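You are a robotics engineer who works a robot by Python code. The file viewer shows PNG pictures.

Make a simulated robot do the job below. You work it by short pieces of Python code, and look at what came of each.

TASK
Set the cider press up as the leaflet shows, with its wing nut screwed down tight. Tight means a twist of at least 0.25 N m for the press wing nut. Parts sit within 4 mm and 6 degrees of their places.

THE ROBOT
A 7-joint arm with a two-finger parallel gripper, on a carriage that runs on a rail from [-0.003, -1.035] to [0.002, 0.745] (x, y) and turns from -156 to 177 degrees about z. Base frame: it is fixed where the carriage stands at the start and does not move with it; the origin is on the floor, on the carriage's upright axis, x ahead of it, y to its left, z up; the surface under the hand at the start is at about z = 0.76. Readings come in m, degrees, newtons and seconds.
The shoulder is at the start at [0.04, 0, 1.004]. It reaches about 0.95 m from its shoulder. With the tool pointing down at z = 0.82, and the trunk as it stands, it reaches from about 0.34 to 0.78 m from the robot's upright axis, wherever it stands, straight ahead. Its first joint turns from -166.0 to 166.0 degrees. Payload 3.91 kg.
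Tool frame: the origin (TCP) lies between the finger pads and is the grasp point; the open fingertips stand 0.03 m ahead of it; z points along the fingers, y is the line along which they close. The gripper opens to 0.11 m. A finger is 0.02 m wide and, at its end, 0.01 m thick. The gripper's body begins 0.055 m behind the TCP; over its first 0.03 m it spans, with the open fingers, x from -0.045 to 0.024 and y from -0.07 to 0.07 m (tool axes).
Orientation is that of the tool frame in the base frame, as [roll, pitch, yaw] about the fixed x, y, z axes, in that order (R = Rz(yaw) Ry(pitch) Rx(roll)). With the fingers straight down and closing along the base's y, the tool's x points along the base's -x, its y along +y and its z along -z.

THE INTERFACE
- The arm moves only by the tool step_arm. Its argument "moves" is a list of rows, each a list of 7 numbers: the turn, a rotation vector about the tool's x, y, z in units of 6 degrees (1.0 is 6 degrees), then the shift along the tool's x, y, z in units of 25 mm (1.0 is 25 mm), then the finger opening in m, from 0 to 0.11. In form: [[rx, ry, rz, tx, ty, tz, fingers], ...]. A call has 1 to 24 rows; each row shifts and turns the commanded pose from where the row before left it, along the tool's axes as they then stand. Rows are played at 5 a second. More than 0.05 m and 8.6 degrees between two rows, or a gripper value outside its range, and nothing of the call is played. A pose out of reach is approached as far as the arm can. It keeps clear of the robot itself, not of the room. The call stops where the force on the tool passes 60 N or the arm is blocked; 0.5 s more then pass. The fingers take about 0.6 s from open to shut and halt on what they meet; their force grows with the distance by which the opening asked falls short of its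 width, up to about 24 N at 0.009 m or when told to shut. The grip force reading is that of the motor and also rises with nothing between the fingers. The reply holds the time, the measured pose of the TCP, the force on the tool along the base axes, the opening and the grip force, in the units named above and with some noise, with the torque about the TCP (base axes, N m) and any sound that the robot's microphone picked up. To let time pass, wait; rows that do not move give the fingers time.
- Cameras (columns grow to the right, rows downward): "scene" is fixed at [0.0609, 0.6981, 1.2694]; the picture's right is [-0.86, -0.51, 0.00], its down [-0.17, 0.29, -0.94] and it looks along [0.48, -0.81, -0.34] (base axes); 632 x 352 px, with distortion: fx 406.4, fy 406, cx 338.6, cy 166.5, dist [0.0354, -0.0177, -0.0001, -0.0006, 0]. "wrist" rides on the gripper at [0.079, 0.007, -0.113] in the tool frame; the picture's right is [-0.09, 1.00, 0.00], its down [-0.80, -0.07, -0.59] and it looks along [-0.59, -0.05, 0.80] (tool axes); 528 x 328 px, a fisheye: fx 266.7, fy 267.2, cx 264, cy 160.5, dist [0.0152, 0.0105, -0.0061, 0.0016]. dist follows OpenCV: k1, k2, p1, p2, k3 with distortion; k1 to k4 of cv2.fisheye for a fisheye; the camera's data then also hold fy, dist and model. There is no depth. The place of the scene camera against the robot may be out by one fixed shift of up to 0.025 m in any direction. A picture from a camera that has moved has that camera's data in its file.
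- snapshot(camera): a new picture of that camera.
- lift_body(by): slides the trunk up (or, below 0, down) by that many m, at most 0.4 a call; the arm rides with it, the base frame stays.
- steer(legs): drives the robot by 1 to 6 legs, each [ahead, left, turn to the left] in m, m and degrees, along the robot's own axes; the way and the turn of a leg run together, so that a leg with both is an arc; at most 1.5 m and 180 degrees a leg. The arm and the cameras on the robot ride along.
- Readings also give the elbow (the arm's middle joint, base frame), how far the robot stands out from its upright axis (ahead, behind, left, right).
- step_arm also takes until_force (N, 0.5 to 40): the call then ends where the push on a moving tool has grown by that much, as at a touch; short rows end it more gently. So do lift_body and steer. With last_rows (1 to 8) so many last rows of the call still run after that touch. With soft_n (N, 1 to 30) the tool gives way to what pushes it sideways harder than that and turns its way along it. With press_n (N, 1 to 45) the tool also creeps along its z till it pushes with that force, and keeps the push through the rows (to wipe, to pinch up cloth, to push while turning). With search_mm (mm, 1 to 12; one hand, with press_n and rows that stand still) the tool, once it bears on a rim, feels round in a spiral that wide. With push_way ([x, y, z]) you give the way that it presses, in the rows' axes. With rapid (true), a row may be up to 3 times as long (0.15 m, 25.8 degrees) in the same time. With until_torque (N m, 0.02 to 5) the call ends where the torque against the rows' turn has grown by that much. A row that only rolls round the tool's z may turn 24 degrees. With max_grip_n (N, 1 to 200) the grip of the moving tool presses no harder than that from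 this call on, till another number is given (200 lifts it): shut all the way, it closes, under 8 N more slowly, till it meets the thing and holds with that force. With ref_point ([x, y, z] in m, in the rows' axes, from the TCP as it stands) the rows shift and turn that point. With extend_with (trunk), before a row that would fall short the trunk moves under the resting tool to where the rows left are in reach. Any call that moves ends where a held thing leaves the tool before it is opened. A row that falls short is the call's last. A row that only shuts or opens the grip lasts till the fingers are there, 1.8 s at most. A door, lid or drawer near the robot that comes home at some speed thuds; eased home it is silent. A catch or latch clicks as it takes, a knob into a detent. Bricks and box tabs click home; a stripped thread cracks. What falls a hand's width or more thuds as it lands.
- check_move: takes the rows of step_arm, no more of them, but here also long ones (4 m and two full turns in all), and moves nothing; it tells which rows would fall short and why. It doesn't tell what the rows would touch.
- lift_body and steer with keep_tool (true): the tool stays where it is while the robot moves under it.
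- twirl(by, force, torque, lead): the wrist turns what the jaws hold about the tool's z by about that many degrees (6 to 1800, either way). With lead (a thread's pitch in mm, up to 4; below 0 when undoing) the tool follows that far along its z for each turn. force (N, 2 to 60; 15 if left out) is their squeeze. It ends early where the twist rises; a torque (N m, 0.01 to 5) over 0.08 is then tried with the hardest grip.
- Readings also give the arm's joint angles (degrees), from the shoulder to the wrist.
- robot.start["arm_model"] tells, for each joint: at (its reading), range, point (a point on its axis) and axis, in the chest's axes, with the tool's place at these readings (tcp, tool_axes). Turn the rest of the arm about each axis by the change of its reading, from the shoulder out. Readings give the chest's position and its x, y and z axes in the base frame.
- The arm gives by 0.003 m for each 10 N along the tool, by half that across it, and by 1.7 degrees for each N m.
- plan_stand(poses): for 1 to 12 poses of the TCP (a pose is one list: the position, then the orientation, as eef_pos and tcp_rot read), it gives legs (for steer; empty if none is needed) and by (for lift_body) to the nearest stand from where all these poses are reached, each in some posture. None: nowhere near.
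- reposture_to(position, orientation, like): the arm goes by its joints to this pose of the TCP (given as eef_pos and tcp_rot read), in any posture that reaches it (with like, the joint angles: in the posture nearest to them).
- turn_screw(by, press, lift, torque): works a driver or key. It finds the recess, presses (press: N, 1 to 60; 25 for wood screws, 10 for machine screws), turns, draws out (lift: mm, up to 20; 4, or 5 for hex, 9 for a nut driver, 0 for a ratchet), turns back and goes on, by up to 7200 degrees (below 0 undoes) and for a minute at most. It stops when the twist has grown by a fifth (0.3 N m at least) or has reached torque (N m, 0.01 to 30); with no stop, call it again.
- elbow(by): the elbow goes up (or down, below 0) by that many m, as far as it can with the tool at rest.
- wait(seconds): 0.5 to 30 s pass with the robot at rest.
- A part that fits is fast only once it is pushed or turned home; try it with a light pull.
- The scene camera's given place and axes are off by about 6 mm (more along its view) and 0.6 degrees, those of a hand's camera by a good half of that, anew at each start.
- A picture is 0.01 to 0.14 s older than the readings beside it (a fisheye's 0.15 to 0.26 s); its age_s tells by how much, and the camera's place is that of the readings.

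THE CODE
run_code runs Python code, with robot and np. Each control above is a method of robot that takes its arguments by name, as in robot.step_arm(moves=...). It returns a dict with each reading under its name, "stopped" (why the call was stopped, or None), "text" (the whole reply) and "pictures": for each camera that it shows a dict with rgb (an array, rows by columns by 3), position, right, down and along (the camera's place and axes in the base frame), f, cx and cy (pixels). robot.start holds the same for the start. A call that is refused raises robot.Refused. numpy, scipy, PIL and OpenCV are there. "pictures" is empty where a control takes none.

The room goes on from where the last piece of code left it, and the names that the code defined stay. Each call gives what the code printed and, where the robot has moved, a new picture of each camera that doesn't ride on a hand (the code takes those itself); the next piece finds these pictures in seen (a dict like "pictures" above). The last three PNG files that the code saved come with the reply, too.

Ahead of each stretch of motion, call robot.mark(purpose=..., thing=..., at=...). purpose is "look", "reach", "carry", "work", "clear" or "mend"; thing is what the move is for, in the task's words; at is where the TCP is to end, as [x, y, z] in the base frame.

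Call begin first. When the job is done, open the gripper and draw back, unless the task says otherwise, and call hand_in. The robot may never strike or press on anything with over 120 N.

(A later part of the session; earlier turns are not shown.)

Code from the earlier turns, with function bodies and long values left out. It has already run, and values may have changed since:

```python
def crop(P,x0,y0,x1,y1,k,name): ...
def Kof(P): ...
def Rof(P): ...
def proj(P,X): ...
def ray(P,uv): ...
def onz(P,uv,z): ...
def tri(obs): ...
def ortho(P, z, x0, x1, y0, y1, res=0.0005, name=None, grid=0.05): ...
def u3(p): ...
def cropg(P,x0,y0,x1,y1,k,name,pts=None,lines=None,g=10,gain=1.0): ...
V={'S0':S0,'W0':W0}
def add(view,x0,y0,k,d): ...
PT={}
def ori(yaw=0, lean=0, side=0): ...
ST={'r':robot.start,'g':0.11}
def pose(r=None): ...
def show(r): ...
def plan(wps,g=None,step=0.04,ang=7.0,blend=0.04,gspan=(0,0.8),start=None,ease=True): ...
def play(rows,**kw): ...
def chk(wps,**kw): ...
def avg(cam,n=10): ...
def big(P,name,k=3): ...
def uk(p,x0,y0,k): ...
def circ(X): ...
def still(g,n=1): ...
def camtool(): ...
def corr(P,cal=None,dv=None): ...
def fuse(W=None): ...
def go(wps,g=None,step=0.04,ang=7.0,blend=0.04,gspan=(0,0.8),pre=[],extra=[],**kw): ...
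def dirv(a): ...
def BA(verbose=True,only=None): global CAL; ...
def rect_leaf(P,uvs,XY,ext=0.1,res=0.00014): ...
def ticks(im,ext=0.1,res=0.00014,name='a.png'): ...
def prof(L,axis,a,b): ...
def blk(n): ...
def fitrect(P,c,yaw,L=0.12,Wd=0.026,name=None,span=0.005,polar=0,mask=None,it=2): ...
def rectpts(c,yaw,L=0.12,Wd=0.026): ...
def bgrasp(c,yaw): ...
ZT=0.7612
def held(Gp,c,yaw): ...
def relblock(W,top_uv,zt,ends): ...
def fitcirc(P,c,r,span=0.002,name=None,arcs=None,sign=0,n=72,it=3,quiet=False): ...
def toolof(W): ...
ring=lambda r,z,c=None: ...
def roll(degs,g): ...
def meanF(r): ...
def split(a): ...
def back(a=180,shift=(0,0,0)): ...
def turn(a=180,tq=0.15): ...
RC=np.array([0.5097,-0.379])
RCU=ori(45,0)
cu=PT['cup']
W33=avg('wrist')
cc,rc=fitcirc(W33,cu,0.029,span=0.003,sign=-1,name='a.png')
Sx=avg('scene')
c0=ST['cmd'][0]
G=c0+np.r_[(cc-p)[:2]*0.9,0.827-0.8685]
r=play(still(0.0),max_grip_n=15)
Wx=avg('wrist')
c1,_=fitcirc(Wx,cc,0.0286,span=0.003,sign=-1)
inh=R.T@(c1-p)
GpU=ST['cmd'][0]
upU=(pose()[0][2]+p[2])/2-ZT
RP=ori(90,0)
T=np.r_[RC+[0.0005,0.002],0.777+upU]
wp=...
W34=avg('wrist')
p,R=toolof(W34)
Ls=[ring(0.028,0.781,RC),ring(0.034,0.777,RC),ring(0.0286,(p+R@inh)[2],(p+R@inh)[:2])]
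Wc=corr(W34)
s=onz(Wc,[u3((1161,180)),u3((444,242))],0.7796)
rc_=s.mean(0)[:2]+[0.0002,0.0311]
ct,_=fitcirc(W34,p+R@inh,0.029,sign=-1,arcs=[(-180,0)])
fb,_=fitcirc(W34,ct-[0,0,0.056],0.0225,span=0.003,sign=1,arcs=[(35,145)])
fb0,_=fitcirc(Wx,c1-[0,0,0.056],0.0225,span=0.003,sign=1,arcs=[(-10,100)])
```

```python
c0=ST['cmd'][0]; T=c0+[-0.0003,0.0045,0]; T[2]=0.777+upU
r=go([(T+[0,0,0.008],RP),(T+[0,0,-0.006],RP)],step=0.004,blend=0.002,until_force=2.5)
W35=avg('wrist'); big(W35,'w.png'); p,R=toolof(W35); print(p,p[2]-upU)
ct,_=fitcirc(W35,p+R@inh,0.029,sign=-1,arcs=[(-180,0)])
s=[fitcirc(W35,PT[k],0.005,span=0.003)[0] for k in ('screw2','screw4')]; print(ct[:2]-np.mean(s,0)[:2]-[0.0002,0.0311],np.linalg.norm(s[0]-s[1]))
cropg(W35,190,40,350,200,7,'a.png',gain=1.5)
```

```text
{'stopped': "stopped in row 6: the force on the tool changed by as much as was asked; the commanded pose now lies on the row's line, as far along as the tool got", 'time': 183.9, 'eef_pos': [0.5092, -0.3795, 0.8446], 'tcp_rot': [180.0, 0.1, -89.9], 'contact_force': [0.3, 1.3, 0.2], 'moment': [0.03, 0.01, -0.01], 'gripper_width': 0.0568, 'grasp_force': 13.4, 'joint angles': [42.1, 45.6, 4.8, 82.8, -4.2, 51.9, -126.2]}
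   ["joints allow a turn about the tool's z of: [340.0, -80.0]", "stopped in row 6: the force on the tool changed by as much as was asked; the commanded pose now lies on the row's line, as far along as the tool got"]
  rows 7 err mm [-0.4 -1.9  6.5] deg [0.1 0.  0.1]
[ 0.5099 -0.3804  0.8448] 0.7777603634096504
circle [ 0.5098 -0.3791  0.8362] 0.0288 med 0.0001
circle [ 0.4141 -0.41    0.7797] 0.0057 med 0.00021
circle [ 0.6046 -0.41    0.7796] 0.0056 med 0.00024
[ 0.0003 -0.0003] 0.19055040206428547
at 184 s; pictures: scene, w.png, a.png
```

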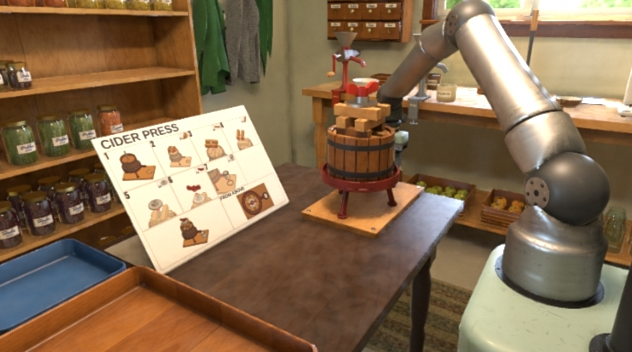

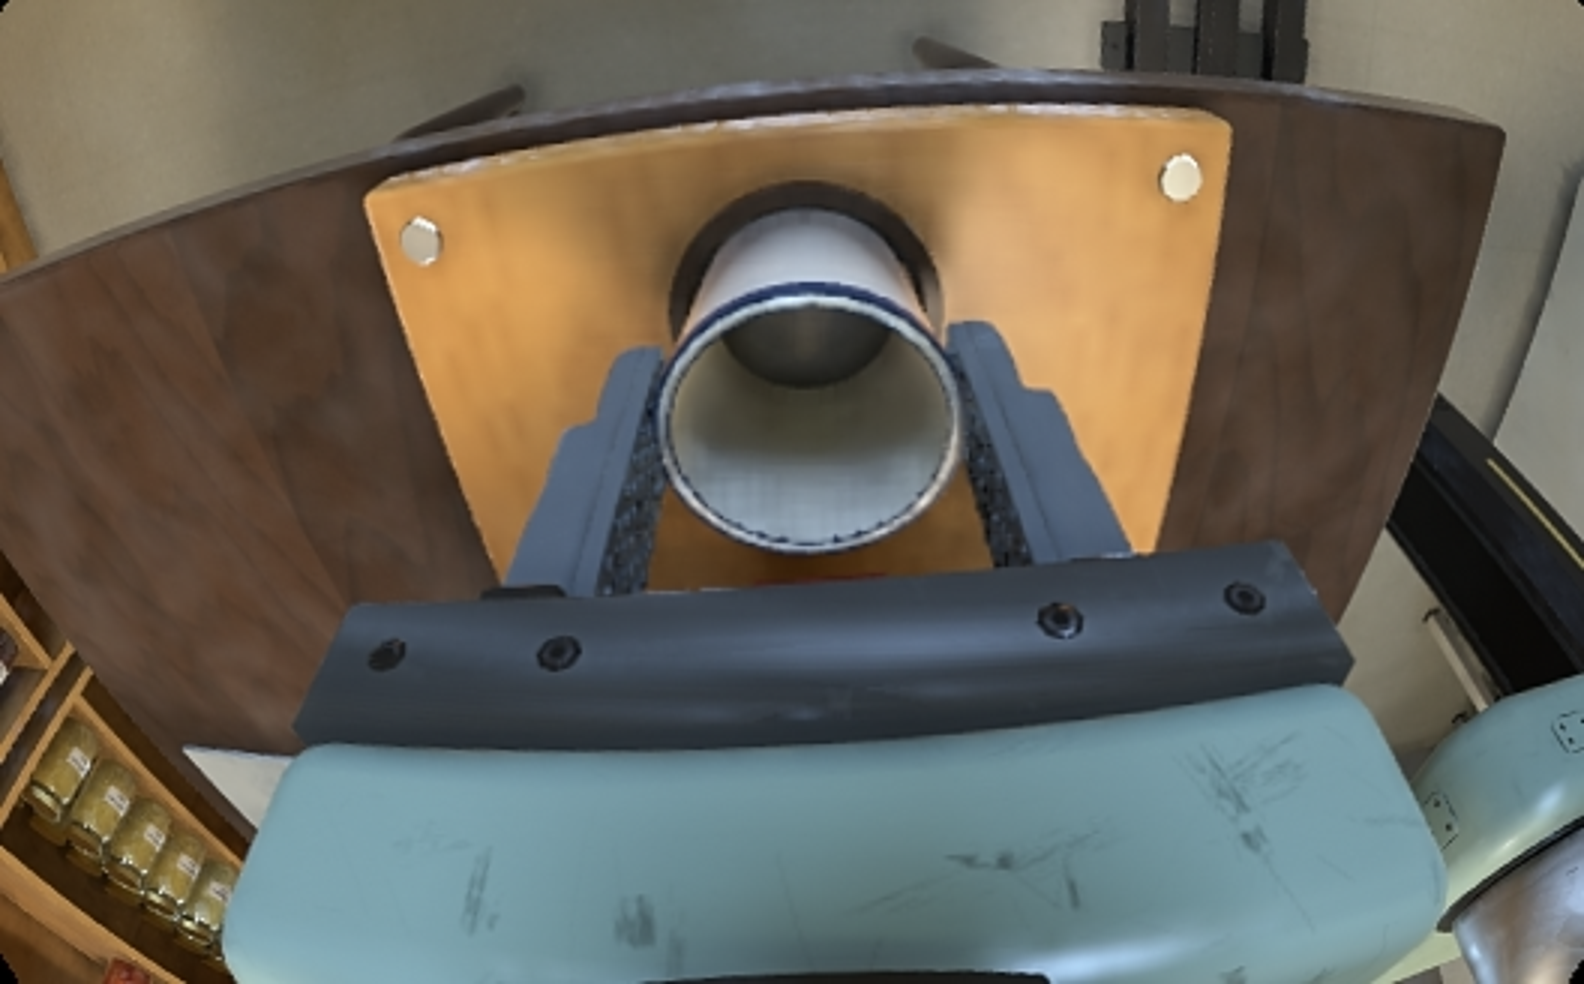

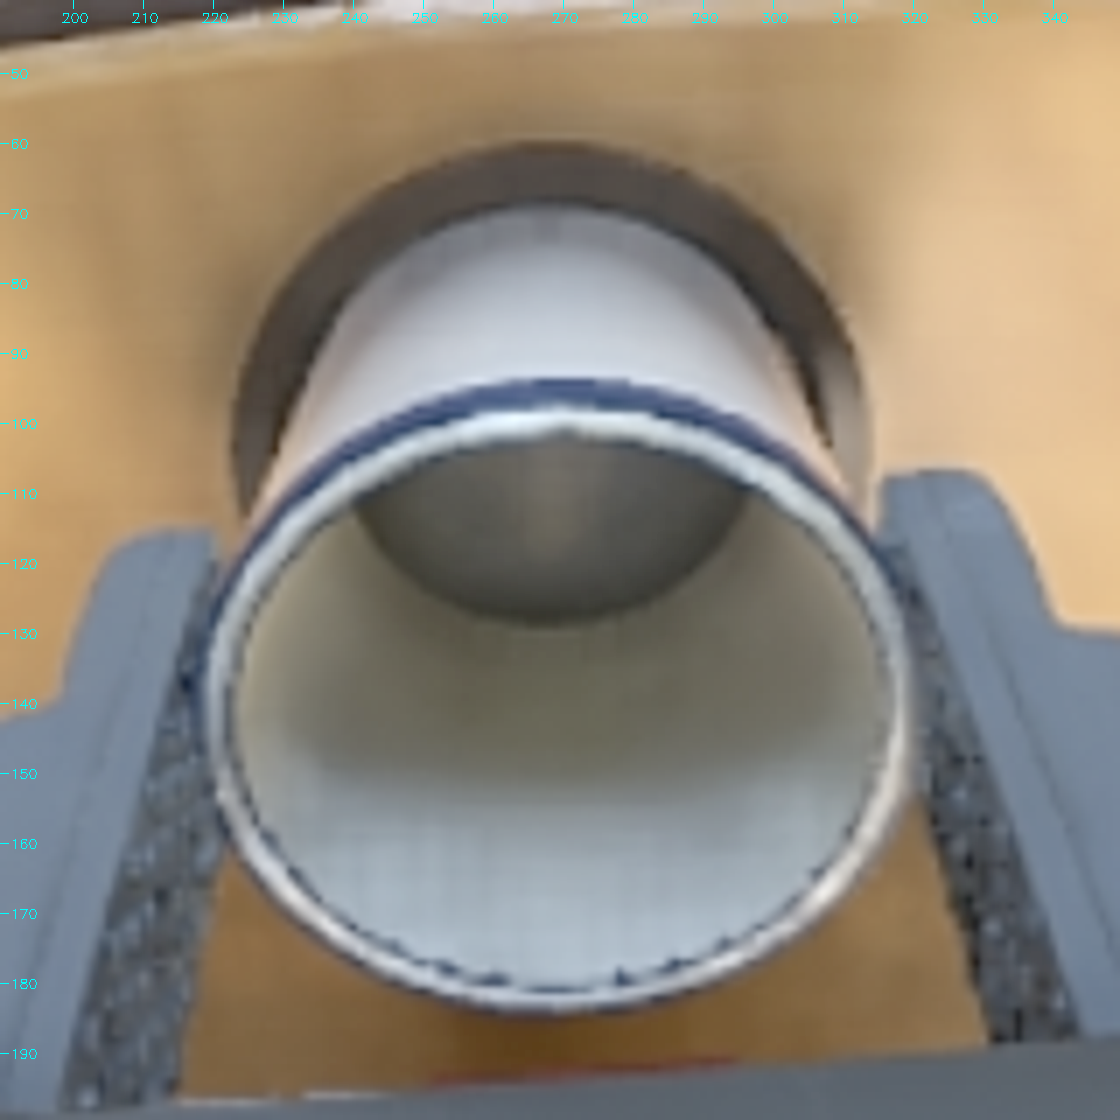

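```python
p=pose()[0]; ST['cmd']=(p,RP); E=np.array([0.505,-0.36,1.24])
wp=[(p+[0,-0.012,0.06],RP),([0.508,-0.39,1.05],RP),(E,RP)]
chk(wp,start=ST['cmd'])
robot.mark(purpose='clear',thing='cup',at=list(E))
play(still(0.08))
go(wp,g=0.11,gspan=(0.2,0.8),extra=still(0.11,3))
W36=avg('wrist',20); V['W36']=W36; big(W36,'w.png')
Wc=corr(W36); A3=lambda dx,dy,z:np.r_[PT['sp_top'][:2]+[dx,dy],z]
Ls=[rectpts(A3(0,s*0.026,1.0535),0) for s in (1,-1)]+[rectpts(A3(s*0.026,0,1.0275),90) for s in (1,-1)]+[ring(0.04,1.0595),ring(0.029,0.837,RC),ring(0.0853,0.9885)]
cropg(W36,205,30,335,200,8,'a.png',lines=[proj(Wc,L) for L in Ls],gain=1.2)
SF=avg('scene'); big(SF,'s.png')
```

```text
11 every row is in reach
{'stopped': None, 'time': 184.6, 'eef_pos': [0.5092, -0.3796, 0.8447], 'tcp_rot': [180.0, 0.1, -89.9], 'contact_force': [0.4, -0.1, 0.4], 'moment': [0.02, -0.01, -0.01], 'gripper_width': 0.08, 'grasp_force': 0.0, 'joint angles': [42.1, 45.6, 4.8, 82.8, -4.2, 51.9, -126.2]}
   ['mean force: [0.18, 0.3, -0.09]', "joints allow a turn about the tool's z of: [340.0, -80.0]"]
{'stopped': None, 'time': 187.4, 'eef_pos': [0.5048, -0.3603, 1.242], 'tcp_rot': [-179.9, 0.2, -89.9], 'contact_force': [-0.1, 0.2, 0.0], 'moment': [0.0, 0.03, 0.03], 'gripper_width': 0.1099, 'grasp_force': 0.0, 'joint angles': [39.8, 39.4, 6.8, 28.2, -4.4, 112.5, -126.4]}
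   ['mean force: [-0.31, 0.57, 0.59]', "joints allow a turn about the tool's z of: [310.0, -50.0]"]
  rows 14 err mm [-0.2 -0.3  2. ] deg [ 0.2 -0.1  0.1]
at 187 s; pictures: scene, w.png, a.png, s.png
```

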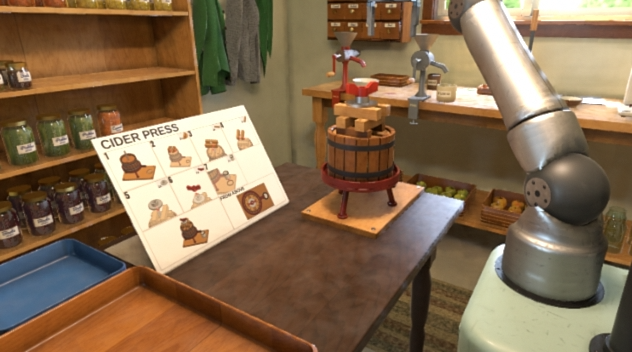

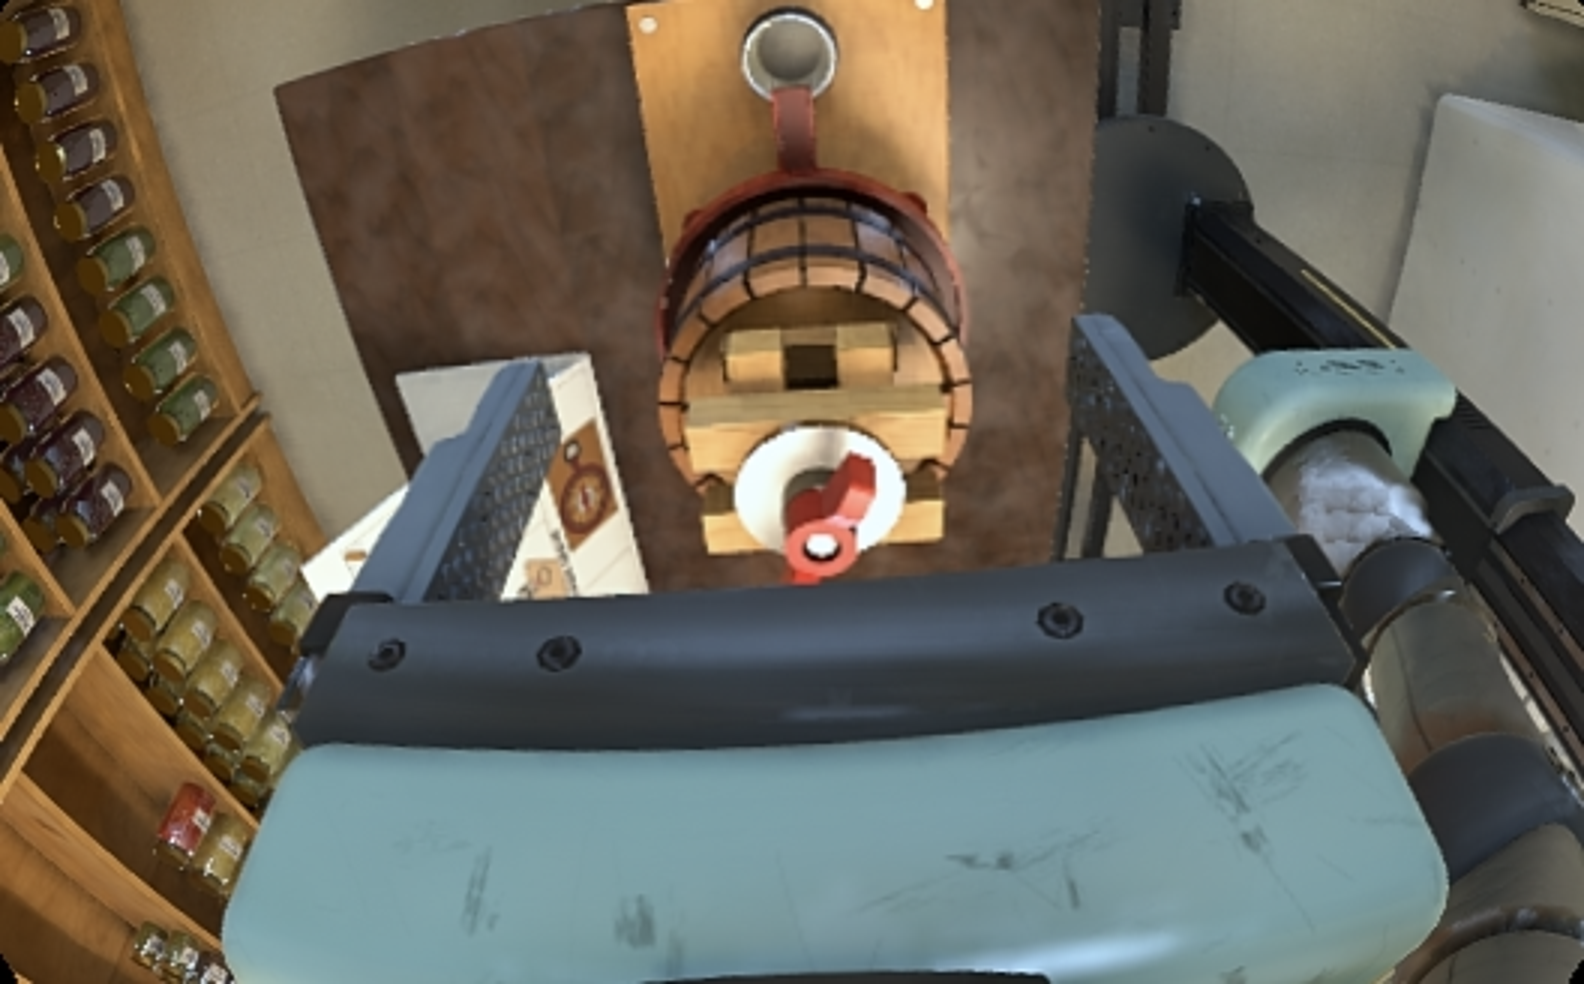

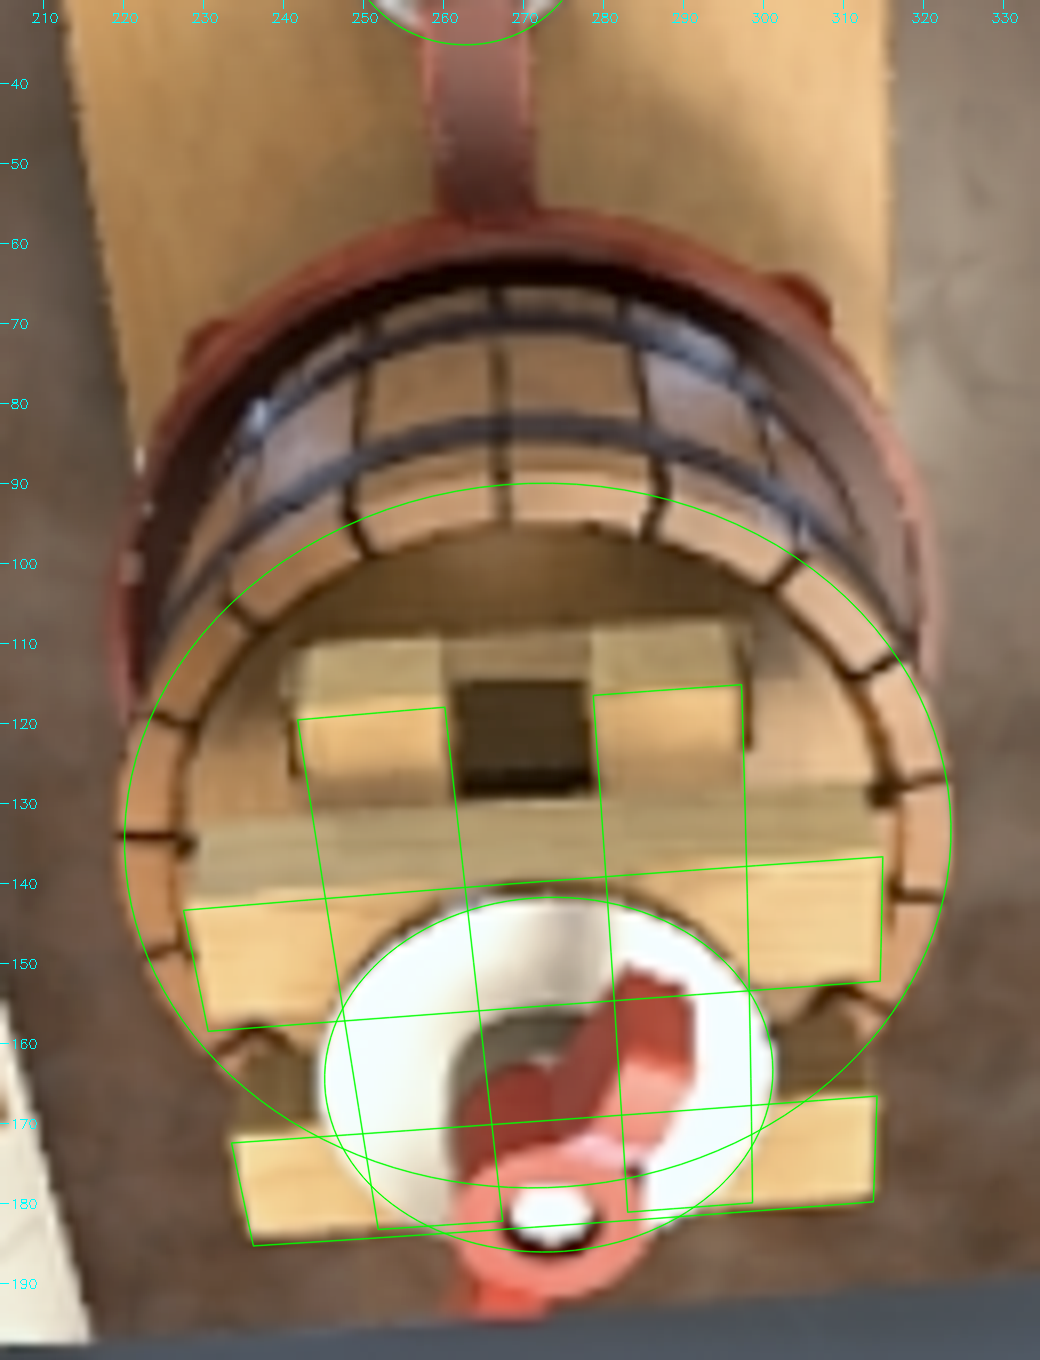

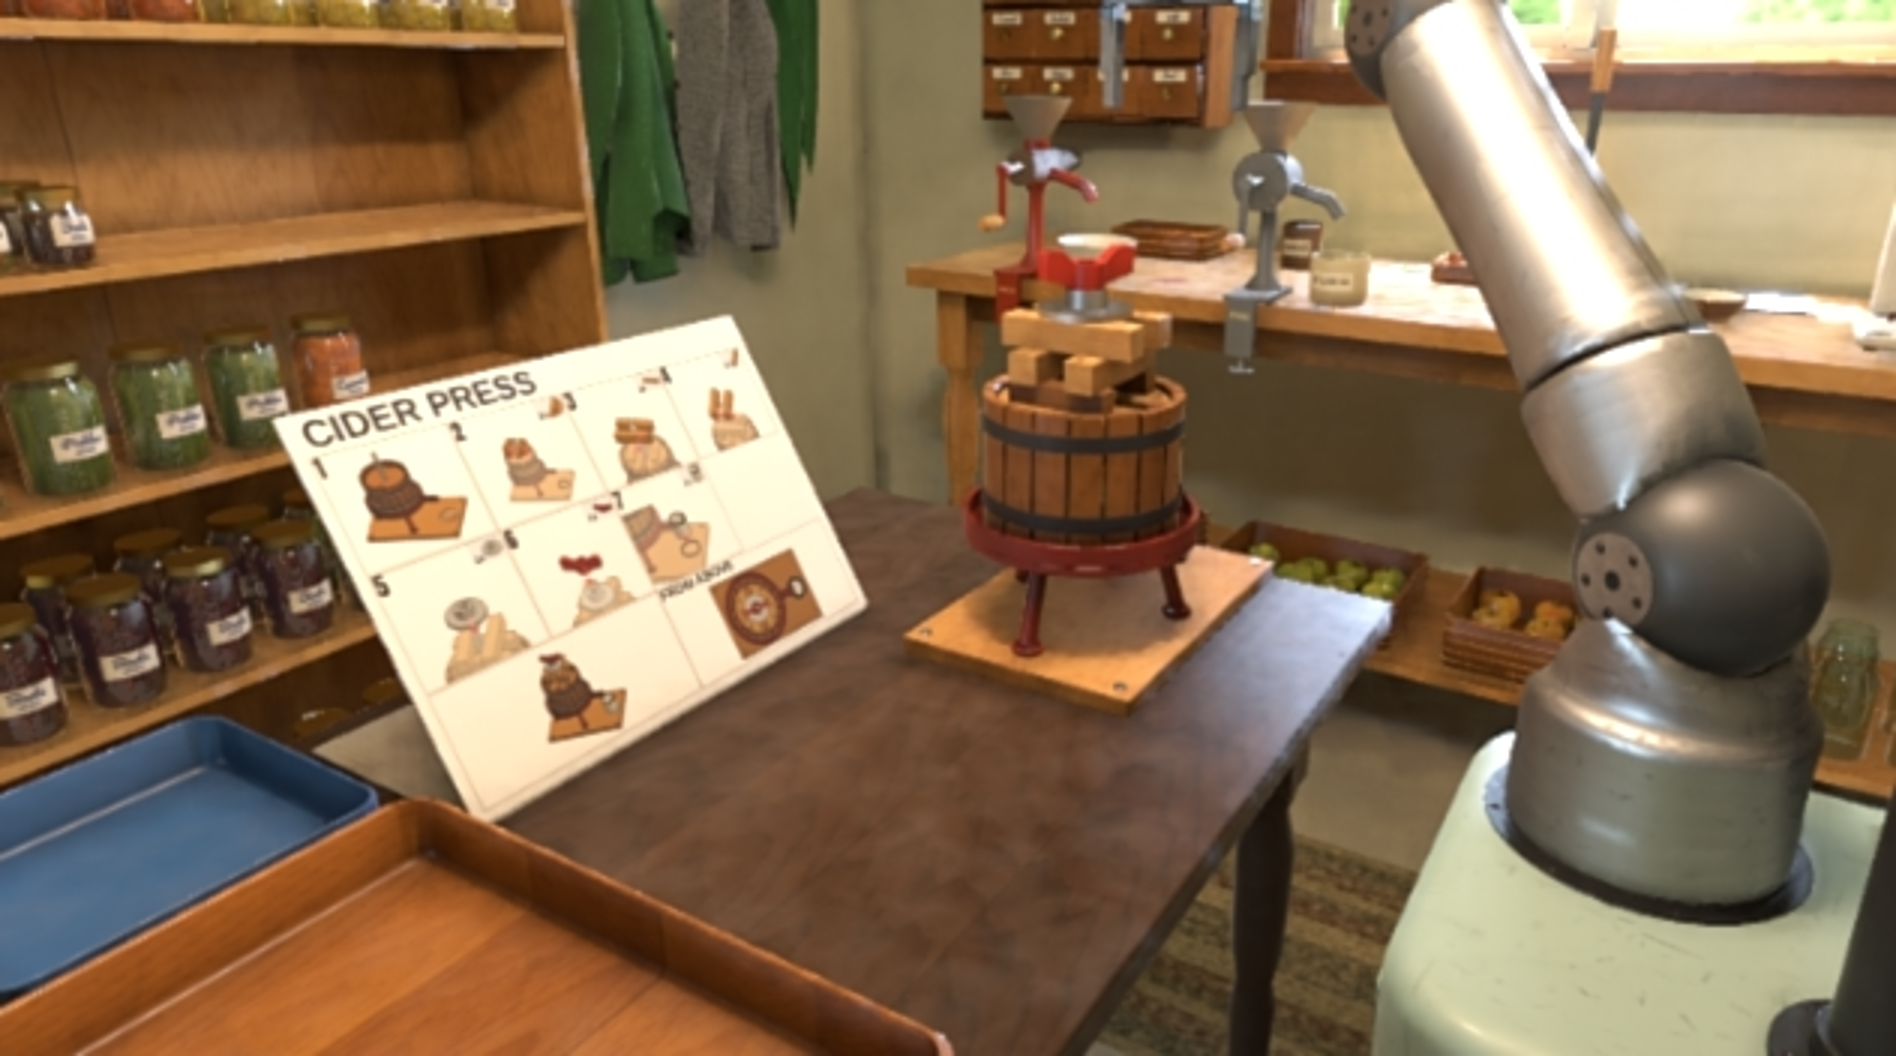

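Request:
hand_in()

```text
Handed in.
```

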